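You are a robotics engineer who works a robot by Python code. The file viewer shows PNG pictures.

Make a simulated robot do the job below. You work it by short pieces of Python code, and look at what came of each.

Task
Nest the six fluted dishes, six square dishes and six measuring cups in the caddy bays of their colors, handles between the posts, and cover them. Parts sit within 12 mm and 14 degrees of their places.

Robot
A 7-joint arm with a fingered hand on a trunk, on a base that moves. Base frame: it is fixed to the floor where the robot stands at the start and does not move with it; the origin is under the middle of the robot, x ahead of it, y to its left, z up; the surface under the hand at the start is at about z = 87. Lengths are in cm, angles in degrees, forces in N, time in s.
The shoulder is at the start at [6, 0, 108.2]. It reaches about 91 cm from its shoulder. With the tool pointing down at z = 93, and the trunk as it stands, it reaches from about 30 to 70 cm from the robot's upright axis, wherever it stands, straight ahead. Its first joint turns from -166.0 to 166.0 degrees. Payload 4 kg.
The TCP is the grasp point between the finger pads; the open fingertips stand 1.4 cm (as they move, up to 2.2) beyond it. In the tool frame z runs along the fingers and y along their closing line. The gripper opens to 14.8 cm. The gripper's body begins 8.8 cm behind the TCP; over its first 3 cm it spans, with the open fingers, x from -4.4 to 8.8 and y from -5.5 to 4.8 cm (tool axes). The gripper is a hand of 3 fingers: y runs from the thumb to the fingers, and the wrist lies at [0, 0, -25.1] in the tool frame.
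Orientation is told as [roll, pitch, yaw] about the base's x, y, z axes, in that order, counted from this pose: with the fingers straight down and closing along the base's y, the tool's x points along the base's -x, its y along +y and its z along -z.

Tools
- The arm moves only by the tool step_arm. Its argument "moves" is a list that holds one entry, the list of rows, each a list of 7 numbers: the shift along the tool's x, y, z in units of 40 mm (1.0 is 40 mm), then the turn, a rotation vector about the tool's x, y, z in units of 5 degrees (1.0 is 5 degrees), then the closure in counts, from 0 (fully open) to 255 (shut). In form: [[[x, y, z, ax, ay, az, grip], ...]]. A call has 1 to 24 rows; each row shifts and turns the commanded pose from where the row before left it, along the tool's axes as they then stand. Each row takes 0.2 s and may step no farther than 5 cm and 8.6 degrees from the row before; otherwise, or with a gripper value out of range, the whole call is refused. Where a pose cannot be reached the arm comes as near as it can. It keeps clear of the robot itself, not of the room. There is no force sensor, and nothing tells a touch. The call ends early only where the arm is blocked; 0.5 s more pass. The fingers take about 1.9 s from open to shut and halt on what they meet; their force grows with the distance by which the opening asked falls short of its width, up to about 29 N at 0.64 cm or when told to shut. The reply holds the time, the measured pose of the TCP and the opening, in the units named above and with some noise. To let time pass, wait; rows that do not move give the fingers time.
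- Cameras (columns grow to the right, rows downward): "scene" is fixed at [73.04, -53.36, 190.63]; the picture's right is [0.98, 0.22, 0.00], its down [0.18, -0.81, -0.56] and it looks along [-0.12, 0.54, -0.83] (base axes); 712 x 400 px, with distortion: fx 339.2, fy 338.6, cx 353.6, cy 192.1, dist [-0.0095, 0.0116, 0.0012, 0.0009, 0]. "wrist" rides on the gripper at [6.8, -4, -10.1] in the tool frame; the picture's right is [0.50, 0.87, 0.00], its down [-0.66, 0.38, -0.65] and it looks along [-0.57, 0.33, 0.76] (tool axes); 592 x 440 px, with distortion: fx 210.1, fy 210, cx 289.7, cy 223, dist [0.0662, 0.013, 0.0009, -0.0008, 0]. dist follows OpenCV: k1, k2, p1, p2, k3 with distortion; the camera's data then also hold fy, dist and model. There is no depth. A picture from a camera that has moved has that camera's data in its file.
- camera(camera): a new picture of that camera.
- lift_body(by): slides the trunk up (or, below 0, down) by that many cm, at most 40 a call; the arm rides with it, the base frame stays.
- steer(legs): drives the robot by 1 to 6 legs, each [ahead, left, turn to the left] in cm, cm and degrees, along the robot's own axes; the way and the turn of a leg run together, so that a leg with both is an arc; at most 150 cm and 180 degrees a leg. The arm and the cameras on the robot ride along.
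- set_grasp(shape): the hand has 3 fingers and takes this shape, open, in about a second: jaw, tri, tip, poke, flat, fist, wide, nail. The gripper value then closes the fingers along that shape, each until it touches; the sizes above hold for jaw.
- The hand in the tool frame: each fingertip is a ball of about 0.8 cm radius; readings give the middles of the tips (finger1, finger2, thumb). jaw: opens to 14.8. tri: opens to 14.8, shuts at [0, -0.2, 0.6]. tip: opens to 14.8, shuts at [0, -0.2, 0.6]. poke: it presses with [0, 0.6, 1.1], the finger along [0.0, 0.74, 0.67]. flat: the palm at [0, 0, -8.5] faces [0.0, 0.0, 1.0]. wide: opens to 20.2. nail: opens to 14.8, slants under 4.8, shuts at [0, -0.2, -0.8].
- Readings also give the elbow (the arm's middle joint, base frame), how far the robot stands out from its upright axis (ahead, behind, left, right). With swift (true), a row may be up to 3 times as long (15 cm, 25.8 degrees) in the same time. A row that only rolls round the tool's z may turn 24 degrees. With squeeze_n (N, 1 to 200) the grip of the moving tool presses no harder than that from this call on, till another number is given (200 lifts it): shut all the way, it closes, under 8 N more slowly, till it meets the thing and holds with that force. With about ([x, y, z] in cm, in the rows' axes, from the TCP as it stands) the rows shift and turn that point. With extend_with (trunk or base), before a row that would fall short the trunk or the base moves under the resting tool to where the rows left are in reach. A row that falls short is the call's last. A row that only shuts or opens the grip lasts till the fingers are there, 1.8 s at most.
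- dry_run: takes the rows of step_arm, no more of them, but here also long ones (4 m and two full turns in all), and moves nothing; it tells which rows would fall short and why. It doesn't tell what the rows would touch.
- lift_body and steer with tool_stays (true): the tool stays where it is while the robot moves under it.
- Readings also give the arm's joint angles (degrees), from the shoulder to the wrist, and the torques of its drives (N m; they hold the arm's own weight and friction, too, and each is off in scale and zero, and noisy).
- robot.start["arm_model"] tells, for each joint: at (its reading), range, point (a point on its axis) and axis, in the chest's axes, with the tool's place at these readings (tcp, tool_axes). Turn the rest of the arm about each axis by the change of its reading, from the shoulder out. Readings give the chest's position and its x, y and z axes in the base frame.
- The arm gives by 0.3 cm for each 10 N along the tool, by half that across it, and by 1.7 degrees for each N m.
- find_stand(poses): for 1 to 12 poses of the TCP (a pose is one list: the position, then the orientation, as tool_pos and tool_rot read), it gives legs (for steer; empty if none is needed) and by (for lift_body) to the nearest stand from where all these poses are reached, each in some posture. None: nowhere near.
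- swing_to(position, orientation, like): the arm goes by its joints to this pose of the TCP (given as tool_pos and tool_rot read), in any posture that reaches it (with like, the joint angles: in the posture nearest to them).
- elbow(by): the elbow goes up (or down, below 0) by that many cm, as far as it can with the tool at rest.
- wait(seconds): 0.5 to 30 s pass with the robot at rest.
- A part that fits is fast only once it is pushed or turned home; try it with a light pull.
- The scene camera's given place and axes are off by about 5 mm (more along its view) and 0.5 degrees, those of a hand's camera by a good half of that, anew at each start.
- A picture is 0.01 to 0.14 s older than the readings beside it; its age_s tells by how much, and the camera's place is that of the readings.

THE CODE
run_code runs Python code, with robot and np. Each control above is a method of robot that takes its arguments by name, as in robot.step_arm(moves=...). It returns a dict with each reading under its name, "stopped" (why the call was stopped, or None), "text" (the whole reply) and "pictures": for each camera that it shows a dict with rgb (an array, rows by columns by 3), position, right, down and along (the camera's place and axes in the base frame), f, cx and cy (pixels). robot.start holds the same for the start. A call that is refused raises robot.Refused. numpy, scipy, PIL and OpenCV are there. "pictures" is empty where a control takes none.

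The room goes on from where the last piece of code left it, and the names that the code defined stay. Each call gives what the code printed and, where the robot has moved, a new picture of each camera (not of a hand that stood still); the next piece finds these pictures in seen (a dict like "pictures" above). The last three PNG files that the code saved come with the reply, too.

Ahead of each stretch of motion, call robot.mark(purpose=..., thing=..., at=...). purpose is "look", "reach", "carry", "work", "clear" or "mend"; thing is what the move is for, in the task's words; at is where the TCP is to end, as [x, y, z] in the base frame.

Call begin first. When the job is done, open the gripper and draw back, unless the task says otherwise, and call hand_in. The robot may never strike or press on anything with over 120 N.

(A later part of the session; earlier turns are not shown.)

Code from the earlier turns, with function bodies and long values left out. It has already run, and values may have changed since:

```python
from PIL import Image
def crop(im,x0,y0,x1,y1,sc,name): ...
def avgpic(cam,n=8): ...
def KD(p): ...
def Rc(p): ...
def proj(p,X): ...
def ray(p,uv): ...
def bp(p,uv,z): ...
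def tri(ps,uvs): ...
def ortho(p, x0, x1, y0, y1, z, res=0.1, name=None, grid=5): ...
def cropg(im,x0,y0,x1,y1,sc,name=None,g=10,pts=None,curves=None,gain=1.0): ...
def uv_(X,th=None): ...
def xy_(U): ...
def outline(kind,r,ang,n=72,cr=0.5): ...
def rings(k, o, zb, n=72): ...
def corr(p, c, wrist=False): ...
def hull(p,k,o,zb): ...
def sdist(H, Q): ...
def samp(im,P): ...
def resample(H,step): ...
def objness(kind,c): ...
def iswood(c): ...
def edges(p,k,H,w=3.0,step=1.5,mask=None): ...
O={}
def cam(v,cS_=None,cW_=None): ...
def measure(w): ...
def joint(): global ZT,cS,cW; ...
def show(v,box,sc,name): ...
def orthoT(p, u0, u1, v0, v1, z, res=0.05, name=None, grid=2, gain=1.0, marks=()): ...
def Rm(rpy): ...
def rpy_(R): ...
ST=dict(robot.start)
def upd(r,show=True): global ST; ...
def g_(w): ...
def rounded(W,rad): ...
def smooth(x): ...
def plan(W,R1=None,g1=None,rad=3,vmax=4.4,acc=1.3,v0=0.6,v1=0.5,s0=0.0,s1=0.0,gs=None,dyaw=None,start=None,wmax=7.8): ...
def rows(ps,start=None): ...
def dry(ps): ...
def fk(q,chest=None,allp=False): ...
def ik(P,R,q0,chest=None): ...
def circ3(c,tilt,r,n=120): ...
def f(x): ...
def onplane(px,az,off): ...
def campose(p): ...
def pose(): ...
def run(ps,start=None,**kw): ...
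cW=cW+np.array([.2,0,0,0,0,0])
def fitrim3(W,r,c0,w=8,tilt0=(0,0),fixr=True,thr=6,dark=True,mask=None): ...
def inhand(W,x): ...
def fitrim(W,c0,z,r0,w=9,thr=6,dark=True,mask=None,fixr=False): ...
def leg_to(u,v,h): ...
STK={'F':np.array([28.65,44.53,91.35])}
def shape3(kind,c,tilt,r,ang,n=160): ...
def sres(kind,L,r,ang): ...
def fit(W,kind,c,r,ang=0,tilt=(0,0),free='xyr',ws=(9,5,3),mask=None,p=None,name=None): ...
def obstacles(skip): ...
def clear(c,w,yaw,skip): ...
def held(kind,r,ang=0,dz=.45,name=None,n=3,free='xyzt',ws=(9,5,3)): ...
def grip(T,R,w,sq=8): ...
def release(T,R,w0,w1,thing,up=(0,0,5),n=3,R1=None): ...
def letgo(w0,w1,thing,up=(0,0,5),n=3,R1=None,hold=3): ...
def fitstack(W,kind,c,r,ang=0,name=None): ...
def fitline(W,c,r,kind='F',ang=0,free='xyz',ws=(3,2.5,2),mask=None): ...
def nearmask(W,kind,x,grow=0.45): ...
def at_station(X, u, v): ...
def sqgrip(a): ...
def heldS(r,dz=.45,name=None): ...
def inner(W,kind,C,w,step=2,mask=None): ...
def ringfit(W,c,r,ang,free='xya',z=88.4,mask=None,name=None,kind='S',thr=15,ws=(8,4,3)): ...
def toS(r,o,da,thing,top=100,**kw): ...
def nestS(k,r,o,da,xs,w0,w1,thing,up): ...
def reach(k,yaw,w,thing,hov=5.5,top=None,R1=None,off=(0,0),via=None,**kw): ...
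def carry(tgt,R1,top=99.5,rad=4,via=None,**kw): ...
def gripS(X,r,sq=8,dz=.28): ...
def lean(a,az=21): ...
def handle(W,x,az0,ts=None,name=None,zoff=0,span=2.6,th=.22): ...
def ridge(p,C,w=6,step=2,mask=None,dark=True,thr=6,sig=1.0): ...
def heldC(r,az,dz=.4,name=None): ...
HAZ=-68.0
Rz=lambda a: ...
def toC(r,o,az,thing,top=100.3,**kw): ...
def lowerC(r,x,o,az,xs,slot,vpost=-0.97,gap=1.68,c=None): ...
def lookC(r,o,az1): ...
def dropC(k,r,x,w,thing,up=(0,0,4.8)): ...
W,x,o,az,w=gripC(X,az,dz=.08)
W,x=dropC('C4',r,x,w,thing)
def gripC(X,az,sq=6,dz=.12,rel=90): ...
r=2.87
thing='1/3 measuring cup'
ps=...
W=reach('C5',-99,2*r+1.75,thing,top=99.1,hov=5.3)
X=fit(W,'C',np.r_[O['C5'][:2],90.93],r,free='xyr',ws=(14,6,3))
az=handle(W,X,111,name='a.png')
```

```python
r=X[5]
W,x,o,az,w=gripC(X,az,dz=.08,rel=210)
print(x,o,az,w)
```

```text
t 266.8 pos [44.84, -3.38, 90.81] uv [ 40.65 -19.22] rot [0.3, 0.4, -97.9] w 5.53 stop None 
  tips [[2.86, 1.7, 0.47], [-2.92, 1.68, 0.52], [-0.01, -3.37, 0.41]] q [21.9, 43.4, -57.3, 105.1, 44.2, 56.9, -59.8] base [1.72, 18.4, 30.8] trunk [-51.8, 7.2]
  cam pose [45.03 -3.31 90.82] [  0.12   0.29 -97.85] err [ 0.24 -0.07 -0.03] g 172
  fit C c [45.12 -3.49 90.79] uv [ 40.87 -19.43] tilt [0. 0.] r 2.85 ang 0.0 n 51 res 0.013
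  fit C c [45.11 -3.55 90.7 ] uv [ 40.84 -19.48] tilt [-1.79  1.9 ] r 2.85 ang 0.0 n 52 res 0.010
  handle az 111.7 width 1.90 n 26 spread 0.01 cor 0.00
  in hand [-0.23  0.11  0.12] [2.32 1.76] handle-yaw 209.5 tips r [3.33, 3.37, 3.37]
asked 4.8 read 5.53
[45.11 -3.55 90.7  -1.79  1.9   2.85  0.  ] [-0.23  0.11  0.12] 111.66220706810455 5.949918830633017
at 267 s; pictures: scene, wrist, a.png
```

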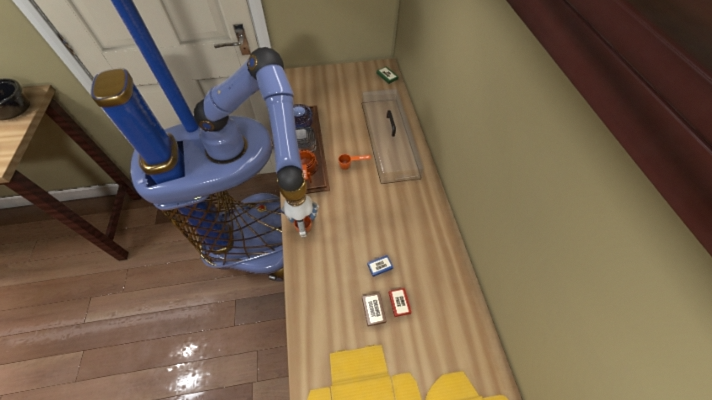

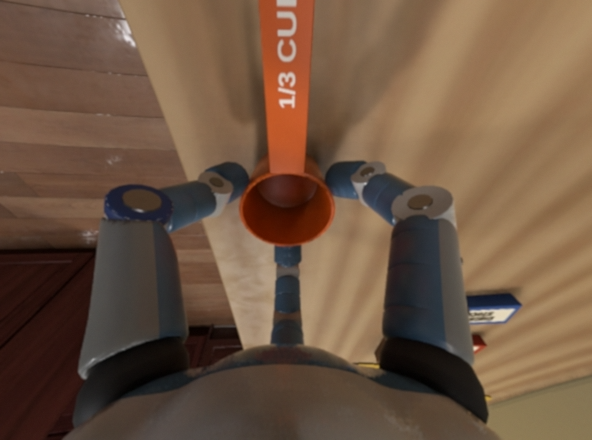

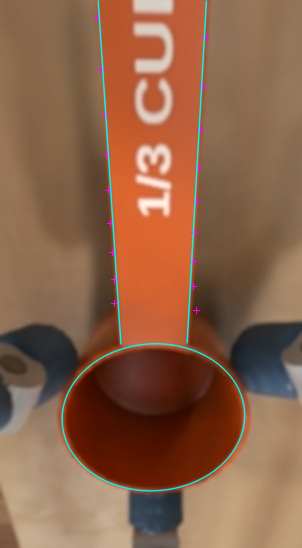

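```python
o=np.array([-0.07,0.03,-0.05])
def toC(r,o,az,thing,top=100.3,**kw):
    c=STK['C']; P,R=pose(); dy=HAZ-az; dy=dy if abs(dy)<200 else dy+360; R1=Rm([0,0,rpy_(R)[2]+dy]); t=np.r_[c[:2],c[2]+5.3]-R1@o
    robot.mark(purpose='carry',thing=thing,at=[float(t[0]),float(t[1]),float(c[2]+1.65)])
    carry(t,R1,top=top,dyaw=dy,**kw)
    W,x,o,az=heldC(r,HAZ,dz=-o[2],name='a.png')
    Image.fromarray(orthoT(corr(W,cW),36,50,-6,13,c[2],0.02,grid=1,gain=1.2)).save('b.png')
    Image.fromarray(orthoT(corr(W,cW),38,48,-5,5,93.5,0.0125,grid=.5,gain=1.2)).save('c.png'); print('cam',uv_(corr(W,cW)['position']))
    return W,x,o,az
W,x,o2,az=toC(r,o,az,thing,top=100.5)
print(x,o2,az)
```

```text
t 273.0 pos [37.57, 21.15, 97.94] uv [42.65  6.28] rot [-0.4, 0.2, 82.9] w 5.34 stop None 
  tips [[2.85, 1.79, 0.55], [-2.91, 1.71, 0.64], [-0.02, -3.43, 0.53]] q [-37.0, 75.0, -111.4, 131.0, 64.8, 95.1, 119.6] base [1.72, 18.4, 30.8] trunk [-51.8, 7.2]
  cam pose [37.5  21.14 97.86] [-0.54  0.29 82.94] err [-0.28 -0.26 -0.19] g 172
  fit C c [37.47 21.27 97.89] uv [42.6   6.43] tilt [0. 0.] r 2.85 ang 0.0 n 116 res 0.017
  fit C c [37.45 21.26 97.89] uv [42.58  6.43] tilt [ 0.43 -1.13] r 2.85 ang 0.0 n 116 res 0.003
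  handle az -68.2 width 1.89 n 10 spread 0.01 cor 0.00
  in hand [-0.12  0.06 -0.04] [0.85 0.52] handle-yaw -151.1 tips r [3.37, 3.38, 3.43]
cam [ 42.64  -1.62 108.26]
[37.45 21.26 97.89  0.43 -1.13  2.85  0.  ] [-0.12  0.06 -0.04] -68.21027677832117
at 273 s; pictures: scene, wrist, a.png, b.png, c.png
```

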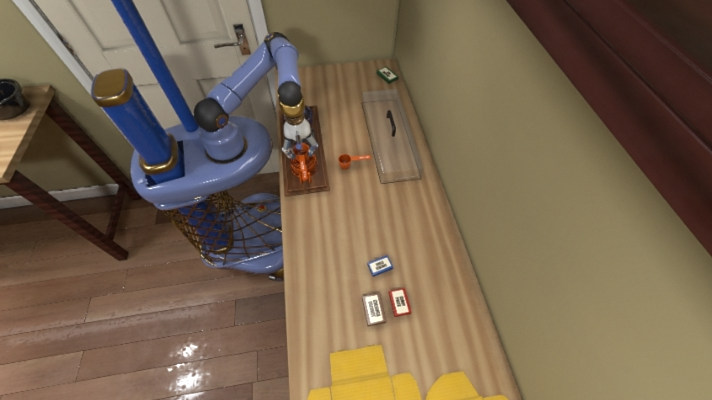

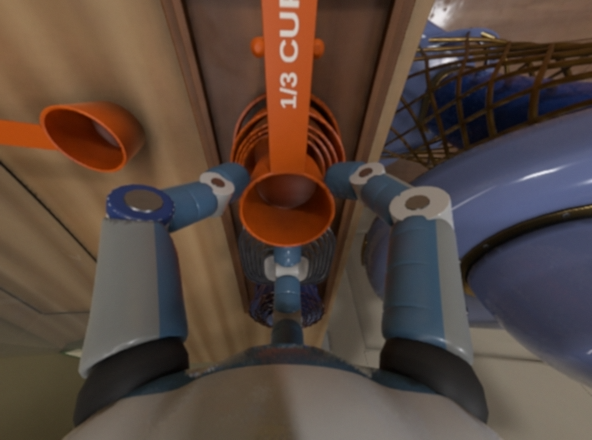

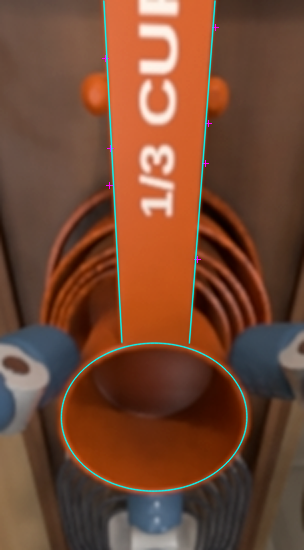

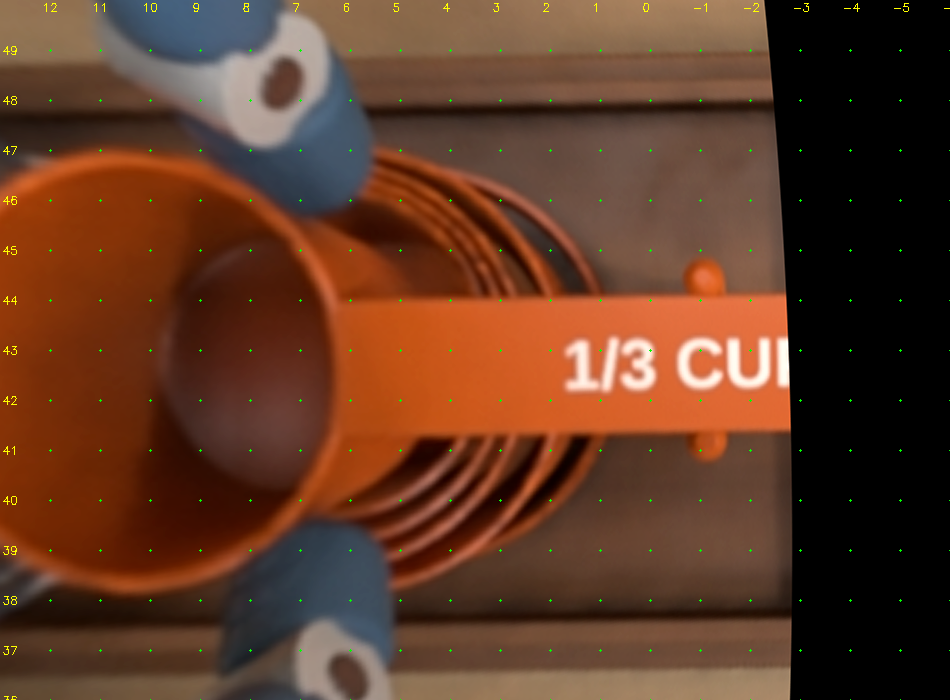

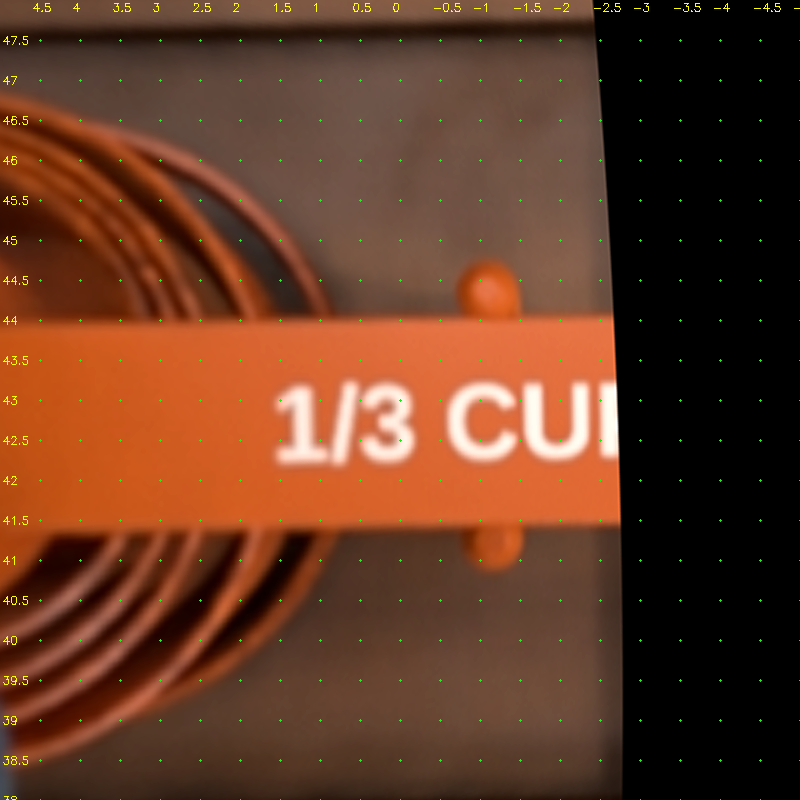

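```python
def lookC(r,o,az1):
    W,x,o,az=heldC(r,az1,dz=-o[2],name='a.png'); p=corr(W,cW)
    e=np.array([np.cos(np.radians(az)),np.sin(np.radians(az))]); hu=uv_(x[:2]+7.6*e); print('handle at posts',hu,'cam',uv_(p['position']))
    a=orthoT(p,37,49,-3,10,93.5,0.0125,grid=.5,gain=1.2); Image.fromarray(a).save('c.png')
    return W,x,o,az
W,x,o,az=lowerC(r,x,o2,az,None,42.83,vpost=-1.1,c=xy_((42.9,6.48)))
print(x,o,az)
```

```text
aim -69.52910165673308 [37.77 21.3  94.48]
t 274.1 pos [37.75, 21.37, 94.52] uv [42.9   6.42] rot [0.4, -0.2, 81.3] w 5.22 stop None 
  tips [[2.96, 1.57, 0.59], [-2.91, 1.71, 0.64], [-0.01, -3.36, 0.62]] q [-36.7, 77.0, -106.1, 132.7, 69.3, 92.9, 121.0] base [1.72, 18.4, 30.8] trunk [-51.8, 7.2]
  cam pose [37.72 21.54 94.55] [ 0.23  0.03 81.23] err [-0.05  0.24  0.07] g 172
  fit C c [37.71 21.63 94.59] uv [42.96  6.68] tilt [0. 0.] r 2.85 ang 0.0 n 116 res 0.014
  fit C c [37.7  21.66 94.53] uv [42.96  6.71] tilt [1.03 0.13] r 2.85 ang 0.0 n 115 res 0.002
  handle az -69.0 width 1.90 n 13 spread 0.04 cor -0.00
  in hand [-0.12  0.04  0.03] [ 1.04 -0.06] handle-yaw -150.3 tips r [3.35, 3.38, 3.36]
handle at posts [42.96 -0.89] cam [ 42.86  -1.43 104.87]
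[37.7  21.66 94.53  1.03  0.13  2.85  0.  ] [-0.12  0.04  0.03] -69.02017975810696
at 274 s; pictures: scene, wrist, a.png, c.png
```

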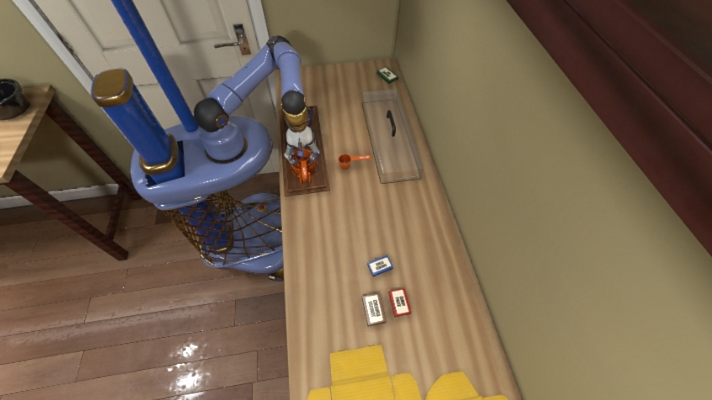

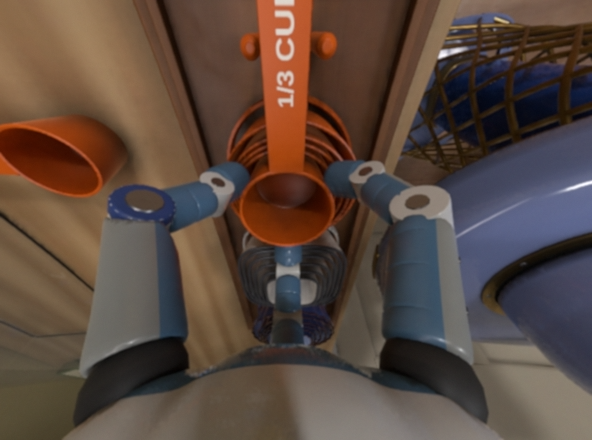

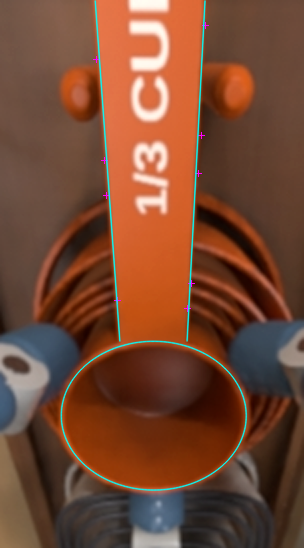

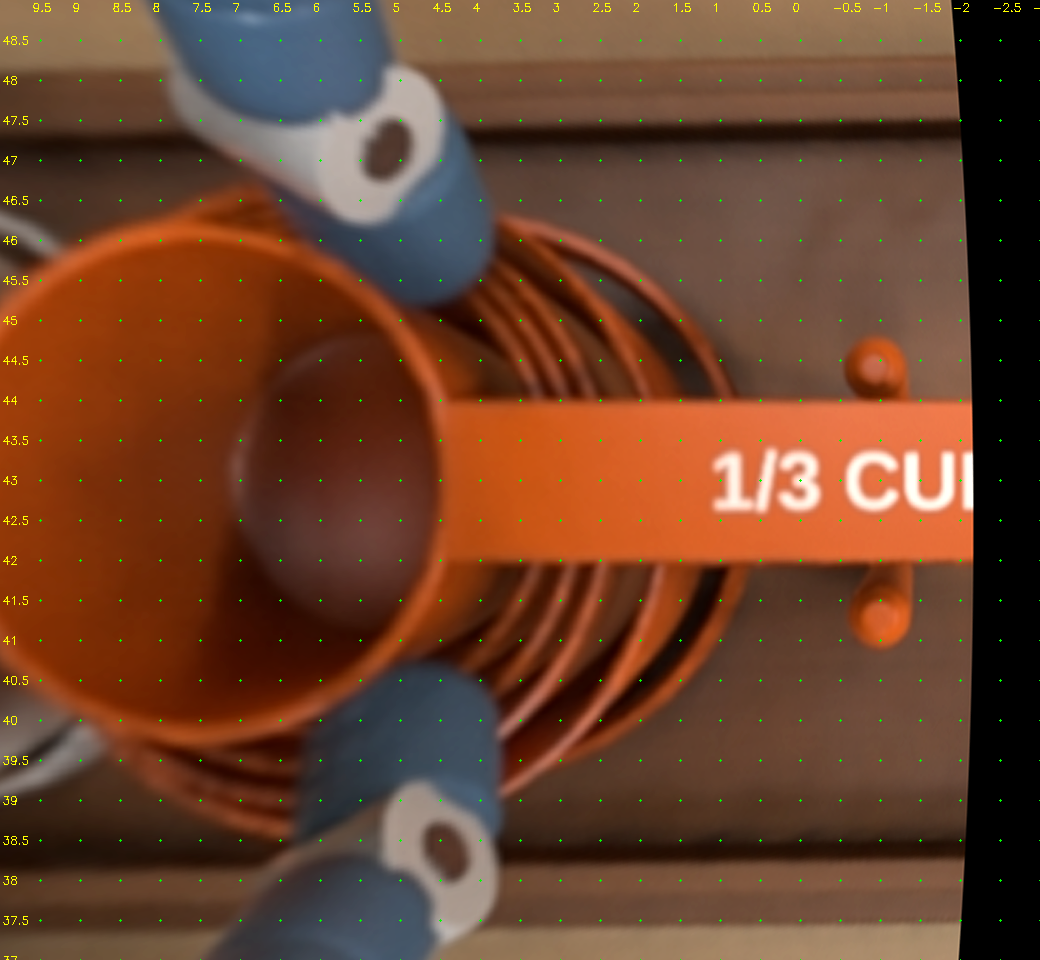

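```python
W,x=dropC('C5',r,x,w,thing)
print(x,uv_(x[:2]))
```

```text
t 277.2 pos [37.91, 21.42, 99.22] uv [43.07  6.41] rot [0.3, 0.0, 81.3] w 6.85 stop None 
  tips [[3.7, 2.08, 0.61], [-3.72, 2.1, 0.63], [0.01, -4.23, 0.61]] q [-36.6, 73.8, -112.7, 128.7, 62.9, 96.7, 122.4] base [1.72, 18.4, 30.8] trunk [-51.8, 7.2]
  cam pose [37.75 21.45 99.26] [ 0.22  0.04 81.27] err [ 0.03 -0.09 -0.09] g 137
  fit C c [37.86 21.47 93.08] uv [43.04  6.47] tilt [0. 0.] r 2.85 ang 0.0 n 93 res 0.066
  fit C c [37.78 21.66 92.68] uv [43.04  6.68] tilt [0. 0.] r 2.85 ang 0.0 n 91 res 0.018
  fit C c [37.78 21.65 92.73] uv [43.03  6.67] tilt [-0.63 -0.83] r 2.85 ang 0.0 n 90 res 0.002
[37.78 21.65 92.73 -0.63 -0.83  2.85  0.  ] [43.03  6.67]
at 277 s; pictures: scene, wrist, a.png, b.png, c.png
```

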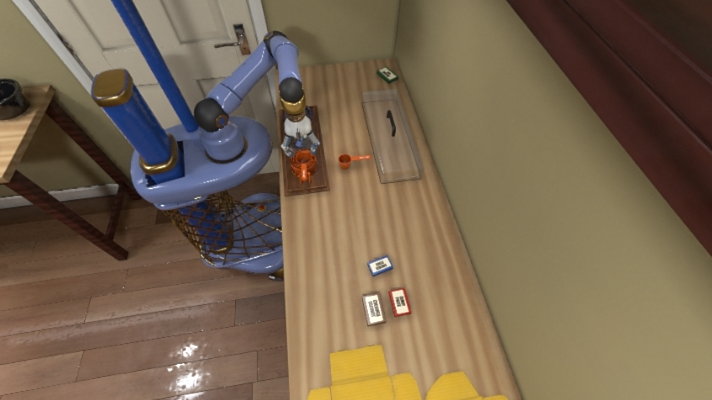

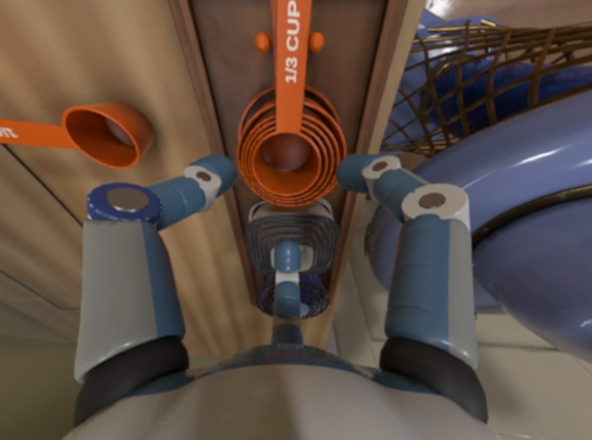

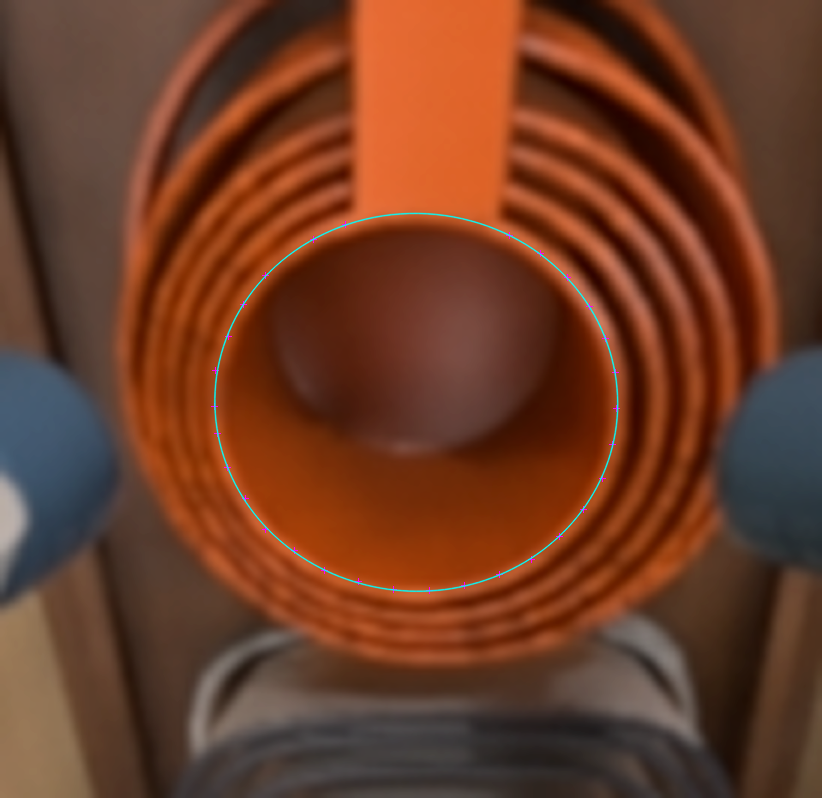

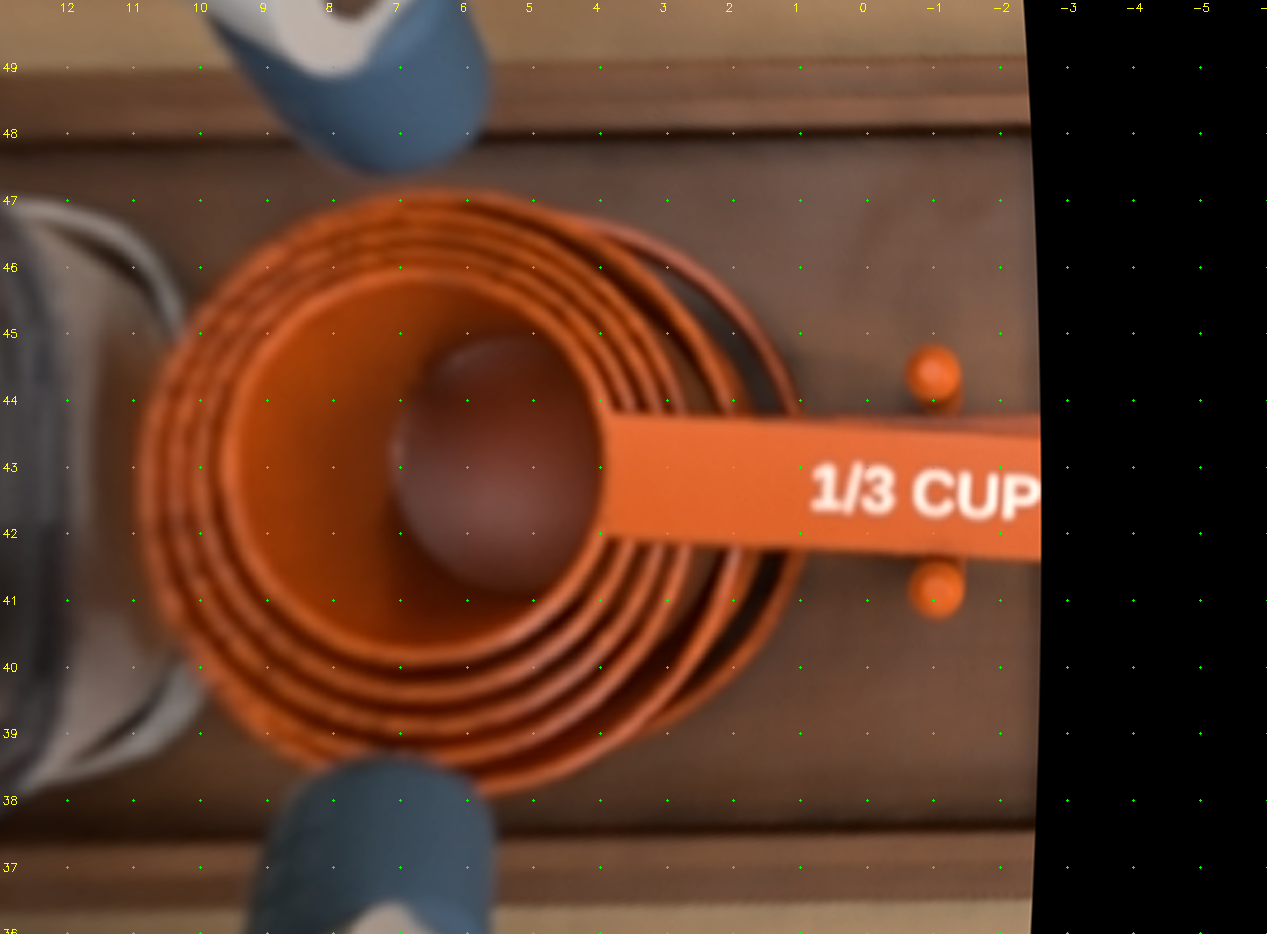

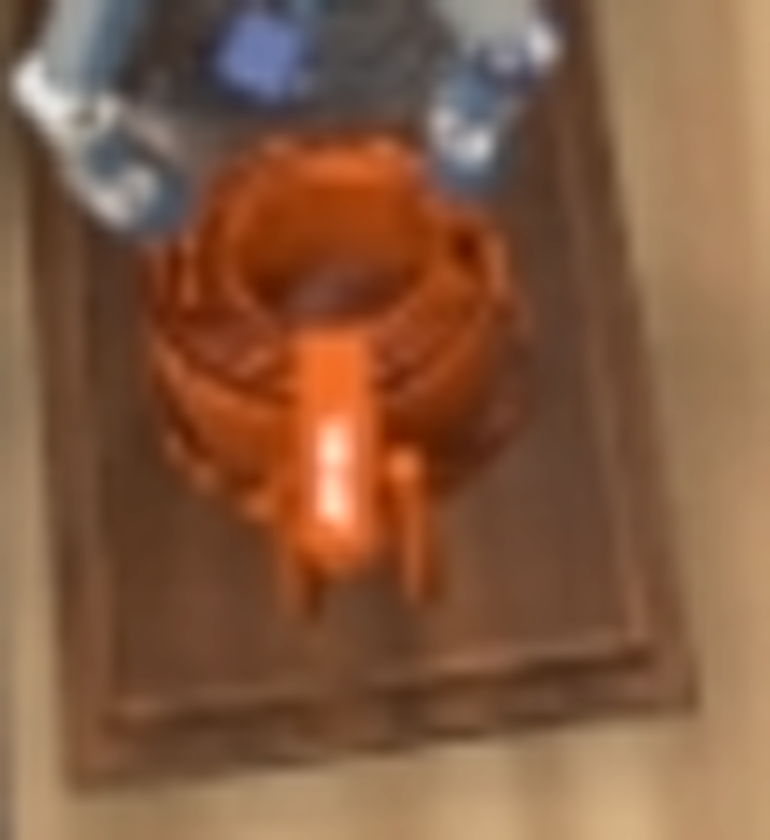

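```python
STK['C']=np.array([37.78,21.62,92.9])
O['C6'][:2]=[52.4,26.0]
r=2.43; thing='1/4 measuring cup'
W=reach('C6',18-210,2*r+1.75,thing,top=99.2,hov=5.3)
X=fit(W,'C',np.r_[O['C6'][:2],90.8],r,free='xyr',ws=(14,6,3)); az=handle(W,X,18,name='a.png')
print(X,az)
```

```text
t 280.3 pos [52.31, 26.13, 96.18] uv [58.2   5.65] rot [-0.1, 0.0, 168.3] w 6.63 stop None 
  tips [[3.7, 2.08, 0.61], [-3.49, 1.96, 0.63], [0.01, -4.23, 0.61]] q [-27.2, 65.9, -90.5, 100.8, 66.3, 86.1, 59.7] base [1.72, 18.4, 30.8] trunk [-51.8, 7.2]
  cam pose [52.44 26.17 96.03] [ -0.21   0.04 168.2 ] err [ 0.04  0.17 -0.06] g 141
  fit C c [52.32 26.1  90.8 ] uv [58.2   5.62] tilt [0. 0.] r 2.37 ang 0.0 n 63 res 0.019
  handle az 18.8 width 1.84 n 30 spread 0.01 cor -0.00
[52.32 26.1  90.8   0.    0.    2.37  0.  ] 18.822449788807734
at 280 s; pictures: scene, wrist, a.png
```

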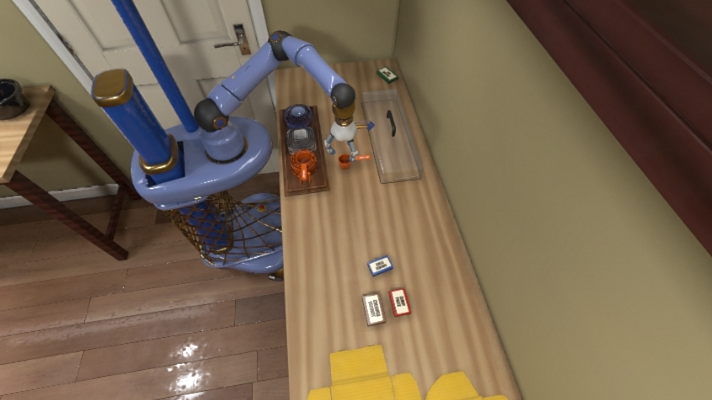

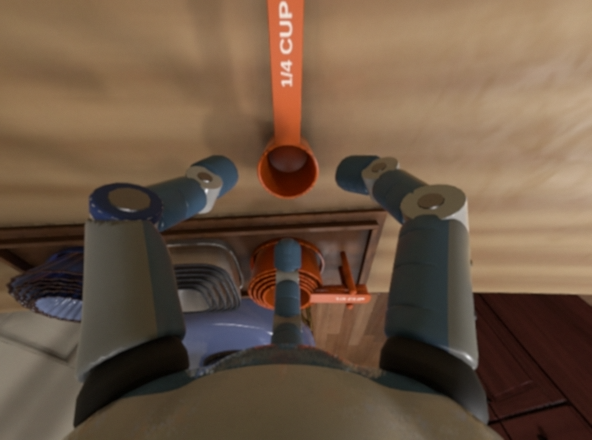

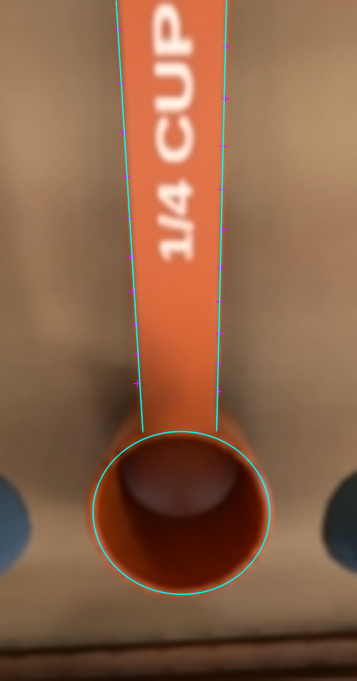

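```python
WL6=W
X[5]=2.41; r=X[5]
W,x,o,az,w=gripC(X,az,dz=.05,rel=210)
print(x,o,az,w)
```

```text
t 282.4 pos [52.35, 26.02, 90.76] uv [58.2   5.53] rot [-0.1, 0.0, 168.6] w 4.55 stop None 
  tips [[2.46, 1.49, 0.47], [-2.5, 1.46, 0.54], [0.04, -2.99, 0.61]] q [-26.6, 69.9, -85.6, 103.8, 71.4, 81.4, 57.0] base [1.72, 18.4, 30.8] trunk [-51.8, 7.2]
  cam pose [52.38 26.05 90.87] [ -0.2    0.02 168.69] err [ 0.05 -0.05  0.12] g 188
  fit C c [52.24 26.01 90.95] uv [58.09  5.57] tilt [0. 0.] r 2.41 ang 0.0 n 79 res 0.015
  fit C c [52.21 26.02 90.91] uv [58.07  5.58] tilt [-1.26  0.19] r 2.41 ang 0.0 n 82 res 0.017
  handle az 19.1 width 1.86 n 28 spread 0.04 cor -0.00
  in hand [-0.16  0.06 -0.04] [-0.04 -1.47] handle-yaw -149.6 tips r [2.88, 2.9, 2.99]
asked 3.91 read 4.55
[52.21 26.02 90.91 -1.26  0.19  2.41  0.  ] [-0.16  0.06 -0.04] 19.082309522721122 5.0600000000000005
at 282 s; pictures: scene, wrist, a.png
```

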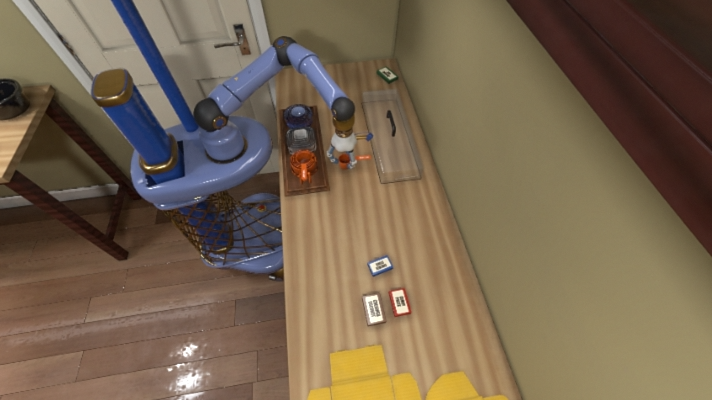

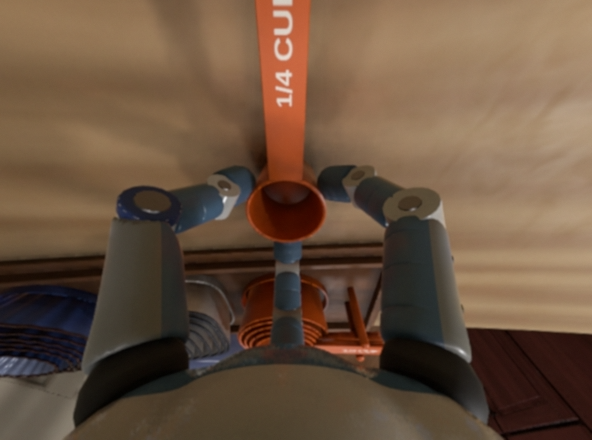

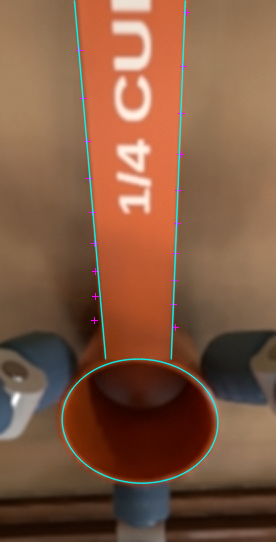

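```python
WL6b=W
W,x,o,az=toC(r,o,az,thing,top=100.2)
print(x,o,az)
```

```text
t 285.9 pos [37.69, 21.5, 98.21] uv [42.89  6.57] rot [0.2, 0.2, 81.7] w 4.49 stop None 
  tips [[2.46, 1.49, 0.47], [-2.5, 1.46, 0.54], [0.04, -2.99, 0.61]] q [-37.2, 74.3, -111.2, 130.0, 64.1, 95.3, 122.0] base [1.72, 18.4, 30.8] trunk [-51.8, 7.2]
  cam pose [37.62 21.51 98.31] [ 0.07  0.12 81.58] err [-0.19  0.06  0.15] g 188
  fit C c [37.63 21.65 98.35] uv [42.89  6.73] tilt [0. 0.] r 2.41 ang 0.0 n 93 res 0.020
  fit C c [37.62 21.7  98.27] uv [42.9   6.77] tilt [0.82 1.52] r 2.41 ang 0.0 n 92 res 0.014
  handle az -68.7 width 1.94 n 9 spread 0.04 cor -0.00
  in hand [-0.18  0.02  0.04] [ 0.71 -1.55] handle-yaw -150.3 tips r [2.88, 2.9, 2.99]
cam [ 42.79  -1.39 108.65]
[37.62 21.7  98.27  0.82  1.52  2.41  0.  ] [-0.18  0.02  0.04] -68.68663384236714
at 286 s; pictures: scene, wrist, a.png, b.png, c.png
```

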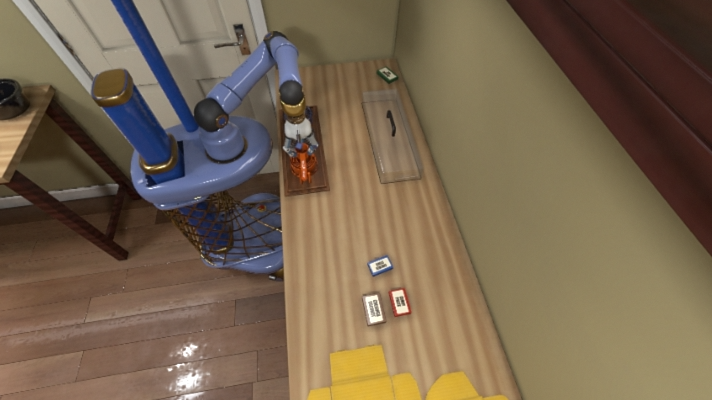

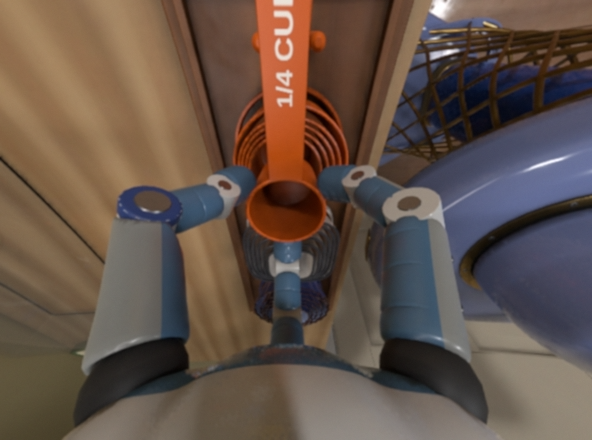

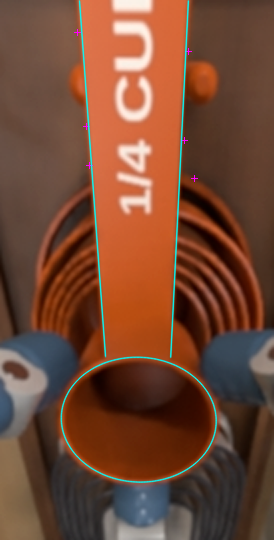

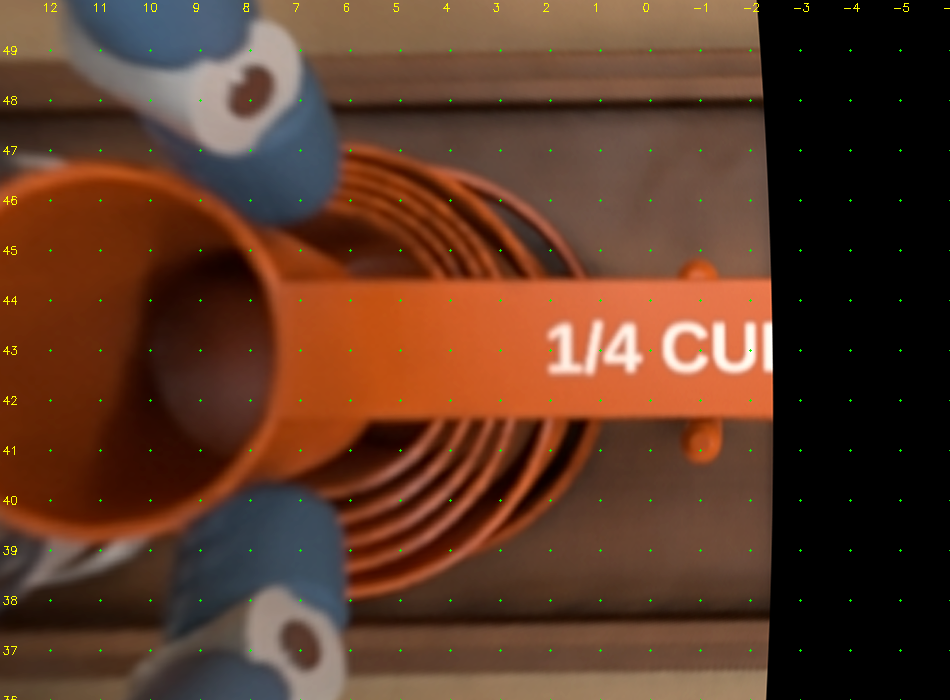

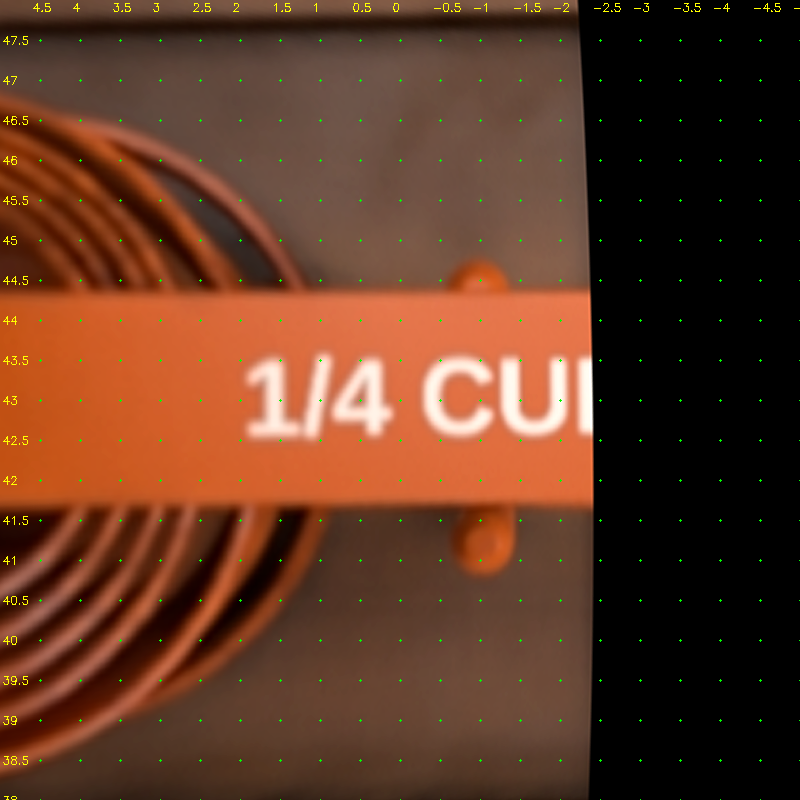

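```python
W,x,o,az=lowerC(r,x,o,az,None,42.77,vpost=-1.0,c=xy_((42.95,6.58)))
print(x,o,az)
```

```text
aim -70.36033013225352 [37.73 21.35 94.58]
t 287.1 pos [37.7, 21.27, 94.78] uv [42.82  6.35] rot [0.3, -0.2, 79.9] w 4.57 stop None 
  tips [[2.5, 1.44, 0.47], [-2.51, 1.38, 0.41], [0.04, -2.99, 0.61]] q [-36.3, 76.8, -106.4, 132.4, 69.1, 93.1, 122.2] base [1.72, 18.4, 30.8] trunk [-51.8, 7.2]
  cam pose [37.79 21.39 94.55] [ 0.16 -0.18 79.9 ] err [ 0.06  0.04 -0.03] g 188
  fit C c [37.85 21.4  94.74] uv [43.01  6.42] tilt [0. 0.] r 2.41 ang 0.0 n 98 res 0.039
  fit C c [37.82 21.53 94.5 ] uv [43.03  6.55] tilt [3.4  2.27] r 2.41 ang 0.0 n 97 res 0.012
  handle az -70.3 width 1.97 n 16 spread 0.02 cor -0.00
  in hand [-0.14 -0.01  0.05] [ 2.77 -2.66] handle-yaw -150.2 tips r [2.89, 2.86, 2.99]
handle at posts [42.86 -1.05] cam [ 42.65  -1.62 104.85]
[37.82 21.53 94.5   3.4   2.27  2.41  0.  ] [-0.14 -0.01  0.05] -70.28439754147492
at 287 s; pictures: scene, wrist, a.png, c.png
```

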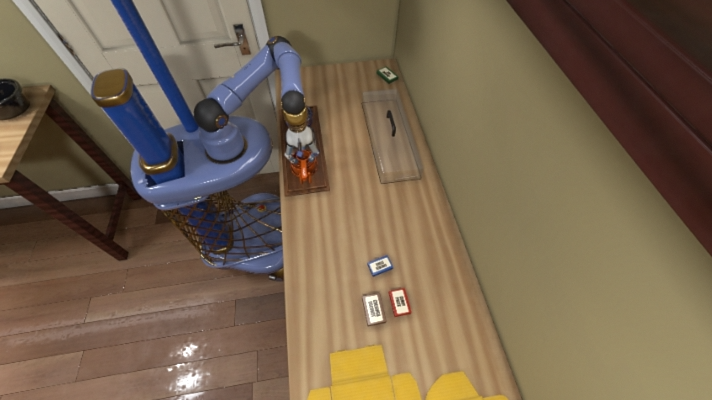

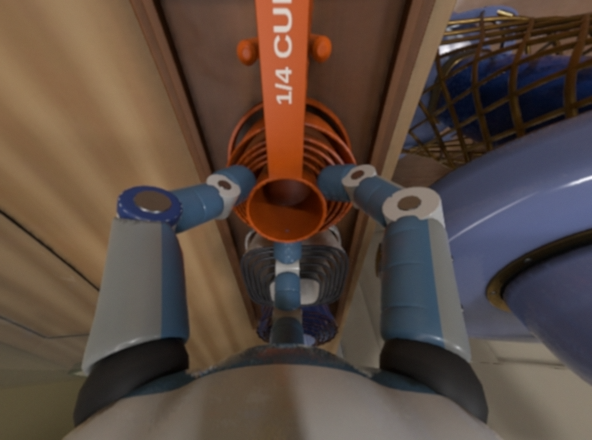

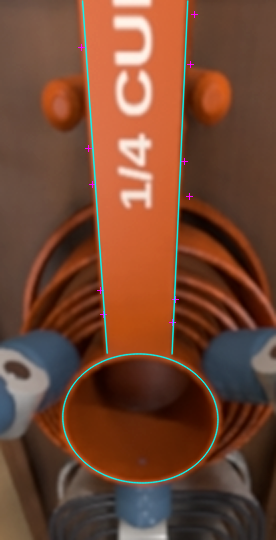

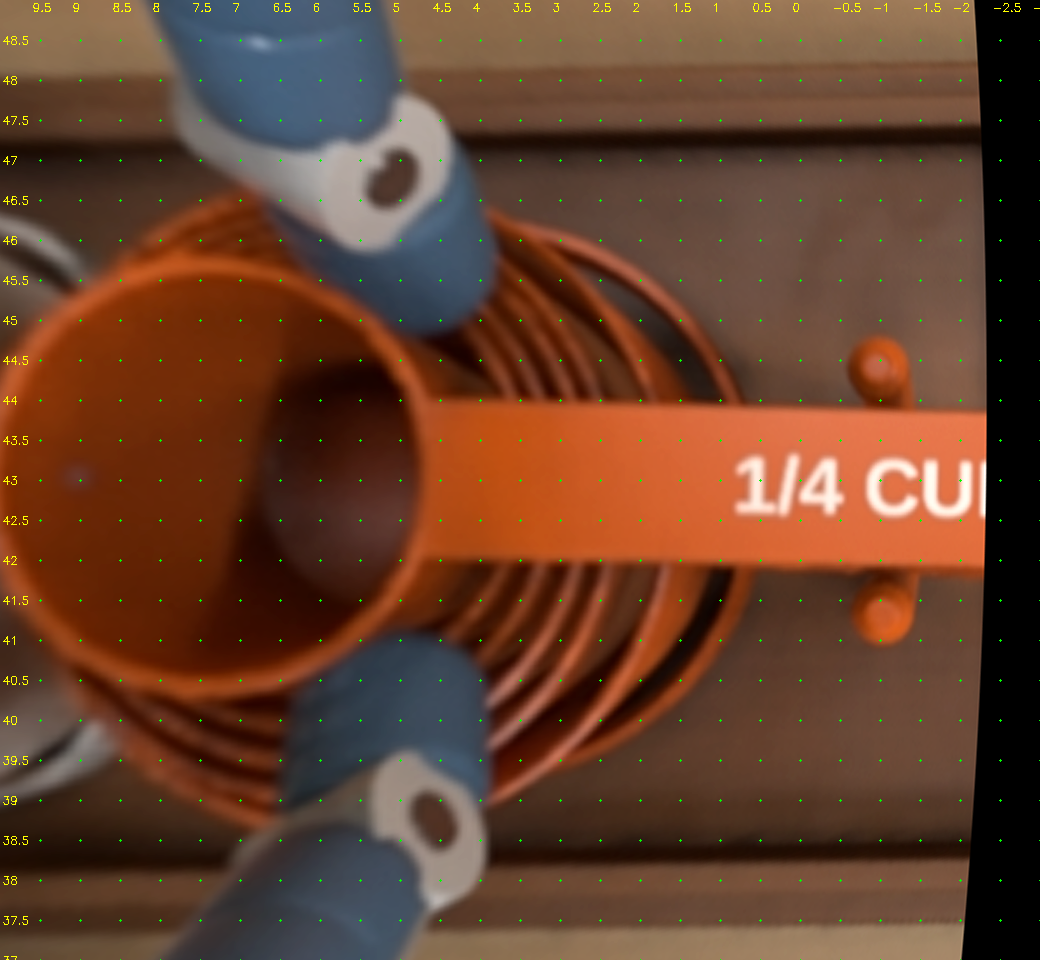

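```python
W,x=dropC('C6',r,x,w,thing)
print(x,uv_(x[:2])); WC6=W
```

```text
t 289.9 pos [37.79, 21.45, 99.31] uv [42.97  6.48] rot [0.1, 0.3, 79.8] w 6.12 stop None 
  tips [[3.25, 1.9, 0.65], [-3.32, 1.91, 0.54], [-0.03, -3.8, 0.52]] q [-36.8, 74.1, -113.0, 129.0, 62.9, 96.6, 123.6] base [1.72, 18.39, 30.8] trunk [-51.8, 7.2]
  cam pose [37.74 21.32 99.25] [-0.08  0.31 79.93] err [-0.05 -0.07 -0.1 ] g 152
  fit C c [37.95 21.68 93.18] uv [43.2   6.64] tilt [0. 0.] r 2.41 ang 0.0 n 76 res 0.023
  fit C c [37.94 21.73 93.07] uv [43.21  6.69] tilt [0. 0.] r 2.41 ang 0.0 n 76 res 0.020
  fit C c [37.92 21.8  92.88] uv [43.21  6.76] tilt [3.18 1.09] r 2.41 ang 0.0 n 76 res 0.013
[37.92 21.8  92.88  3.18  1.09  2.41  0.  ] [43.21  6.76]
at 290 s; pictures: scene, wrist, a.png, b.png, c.png
```

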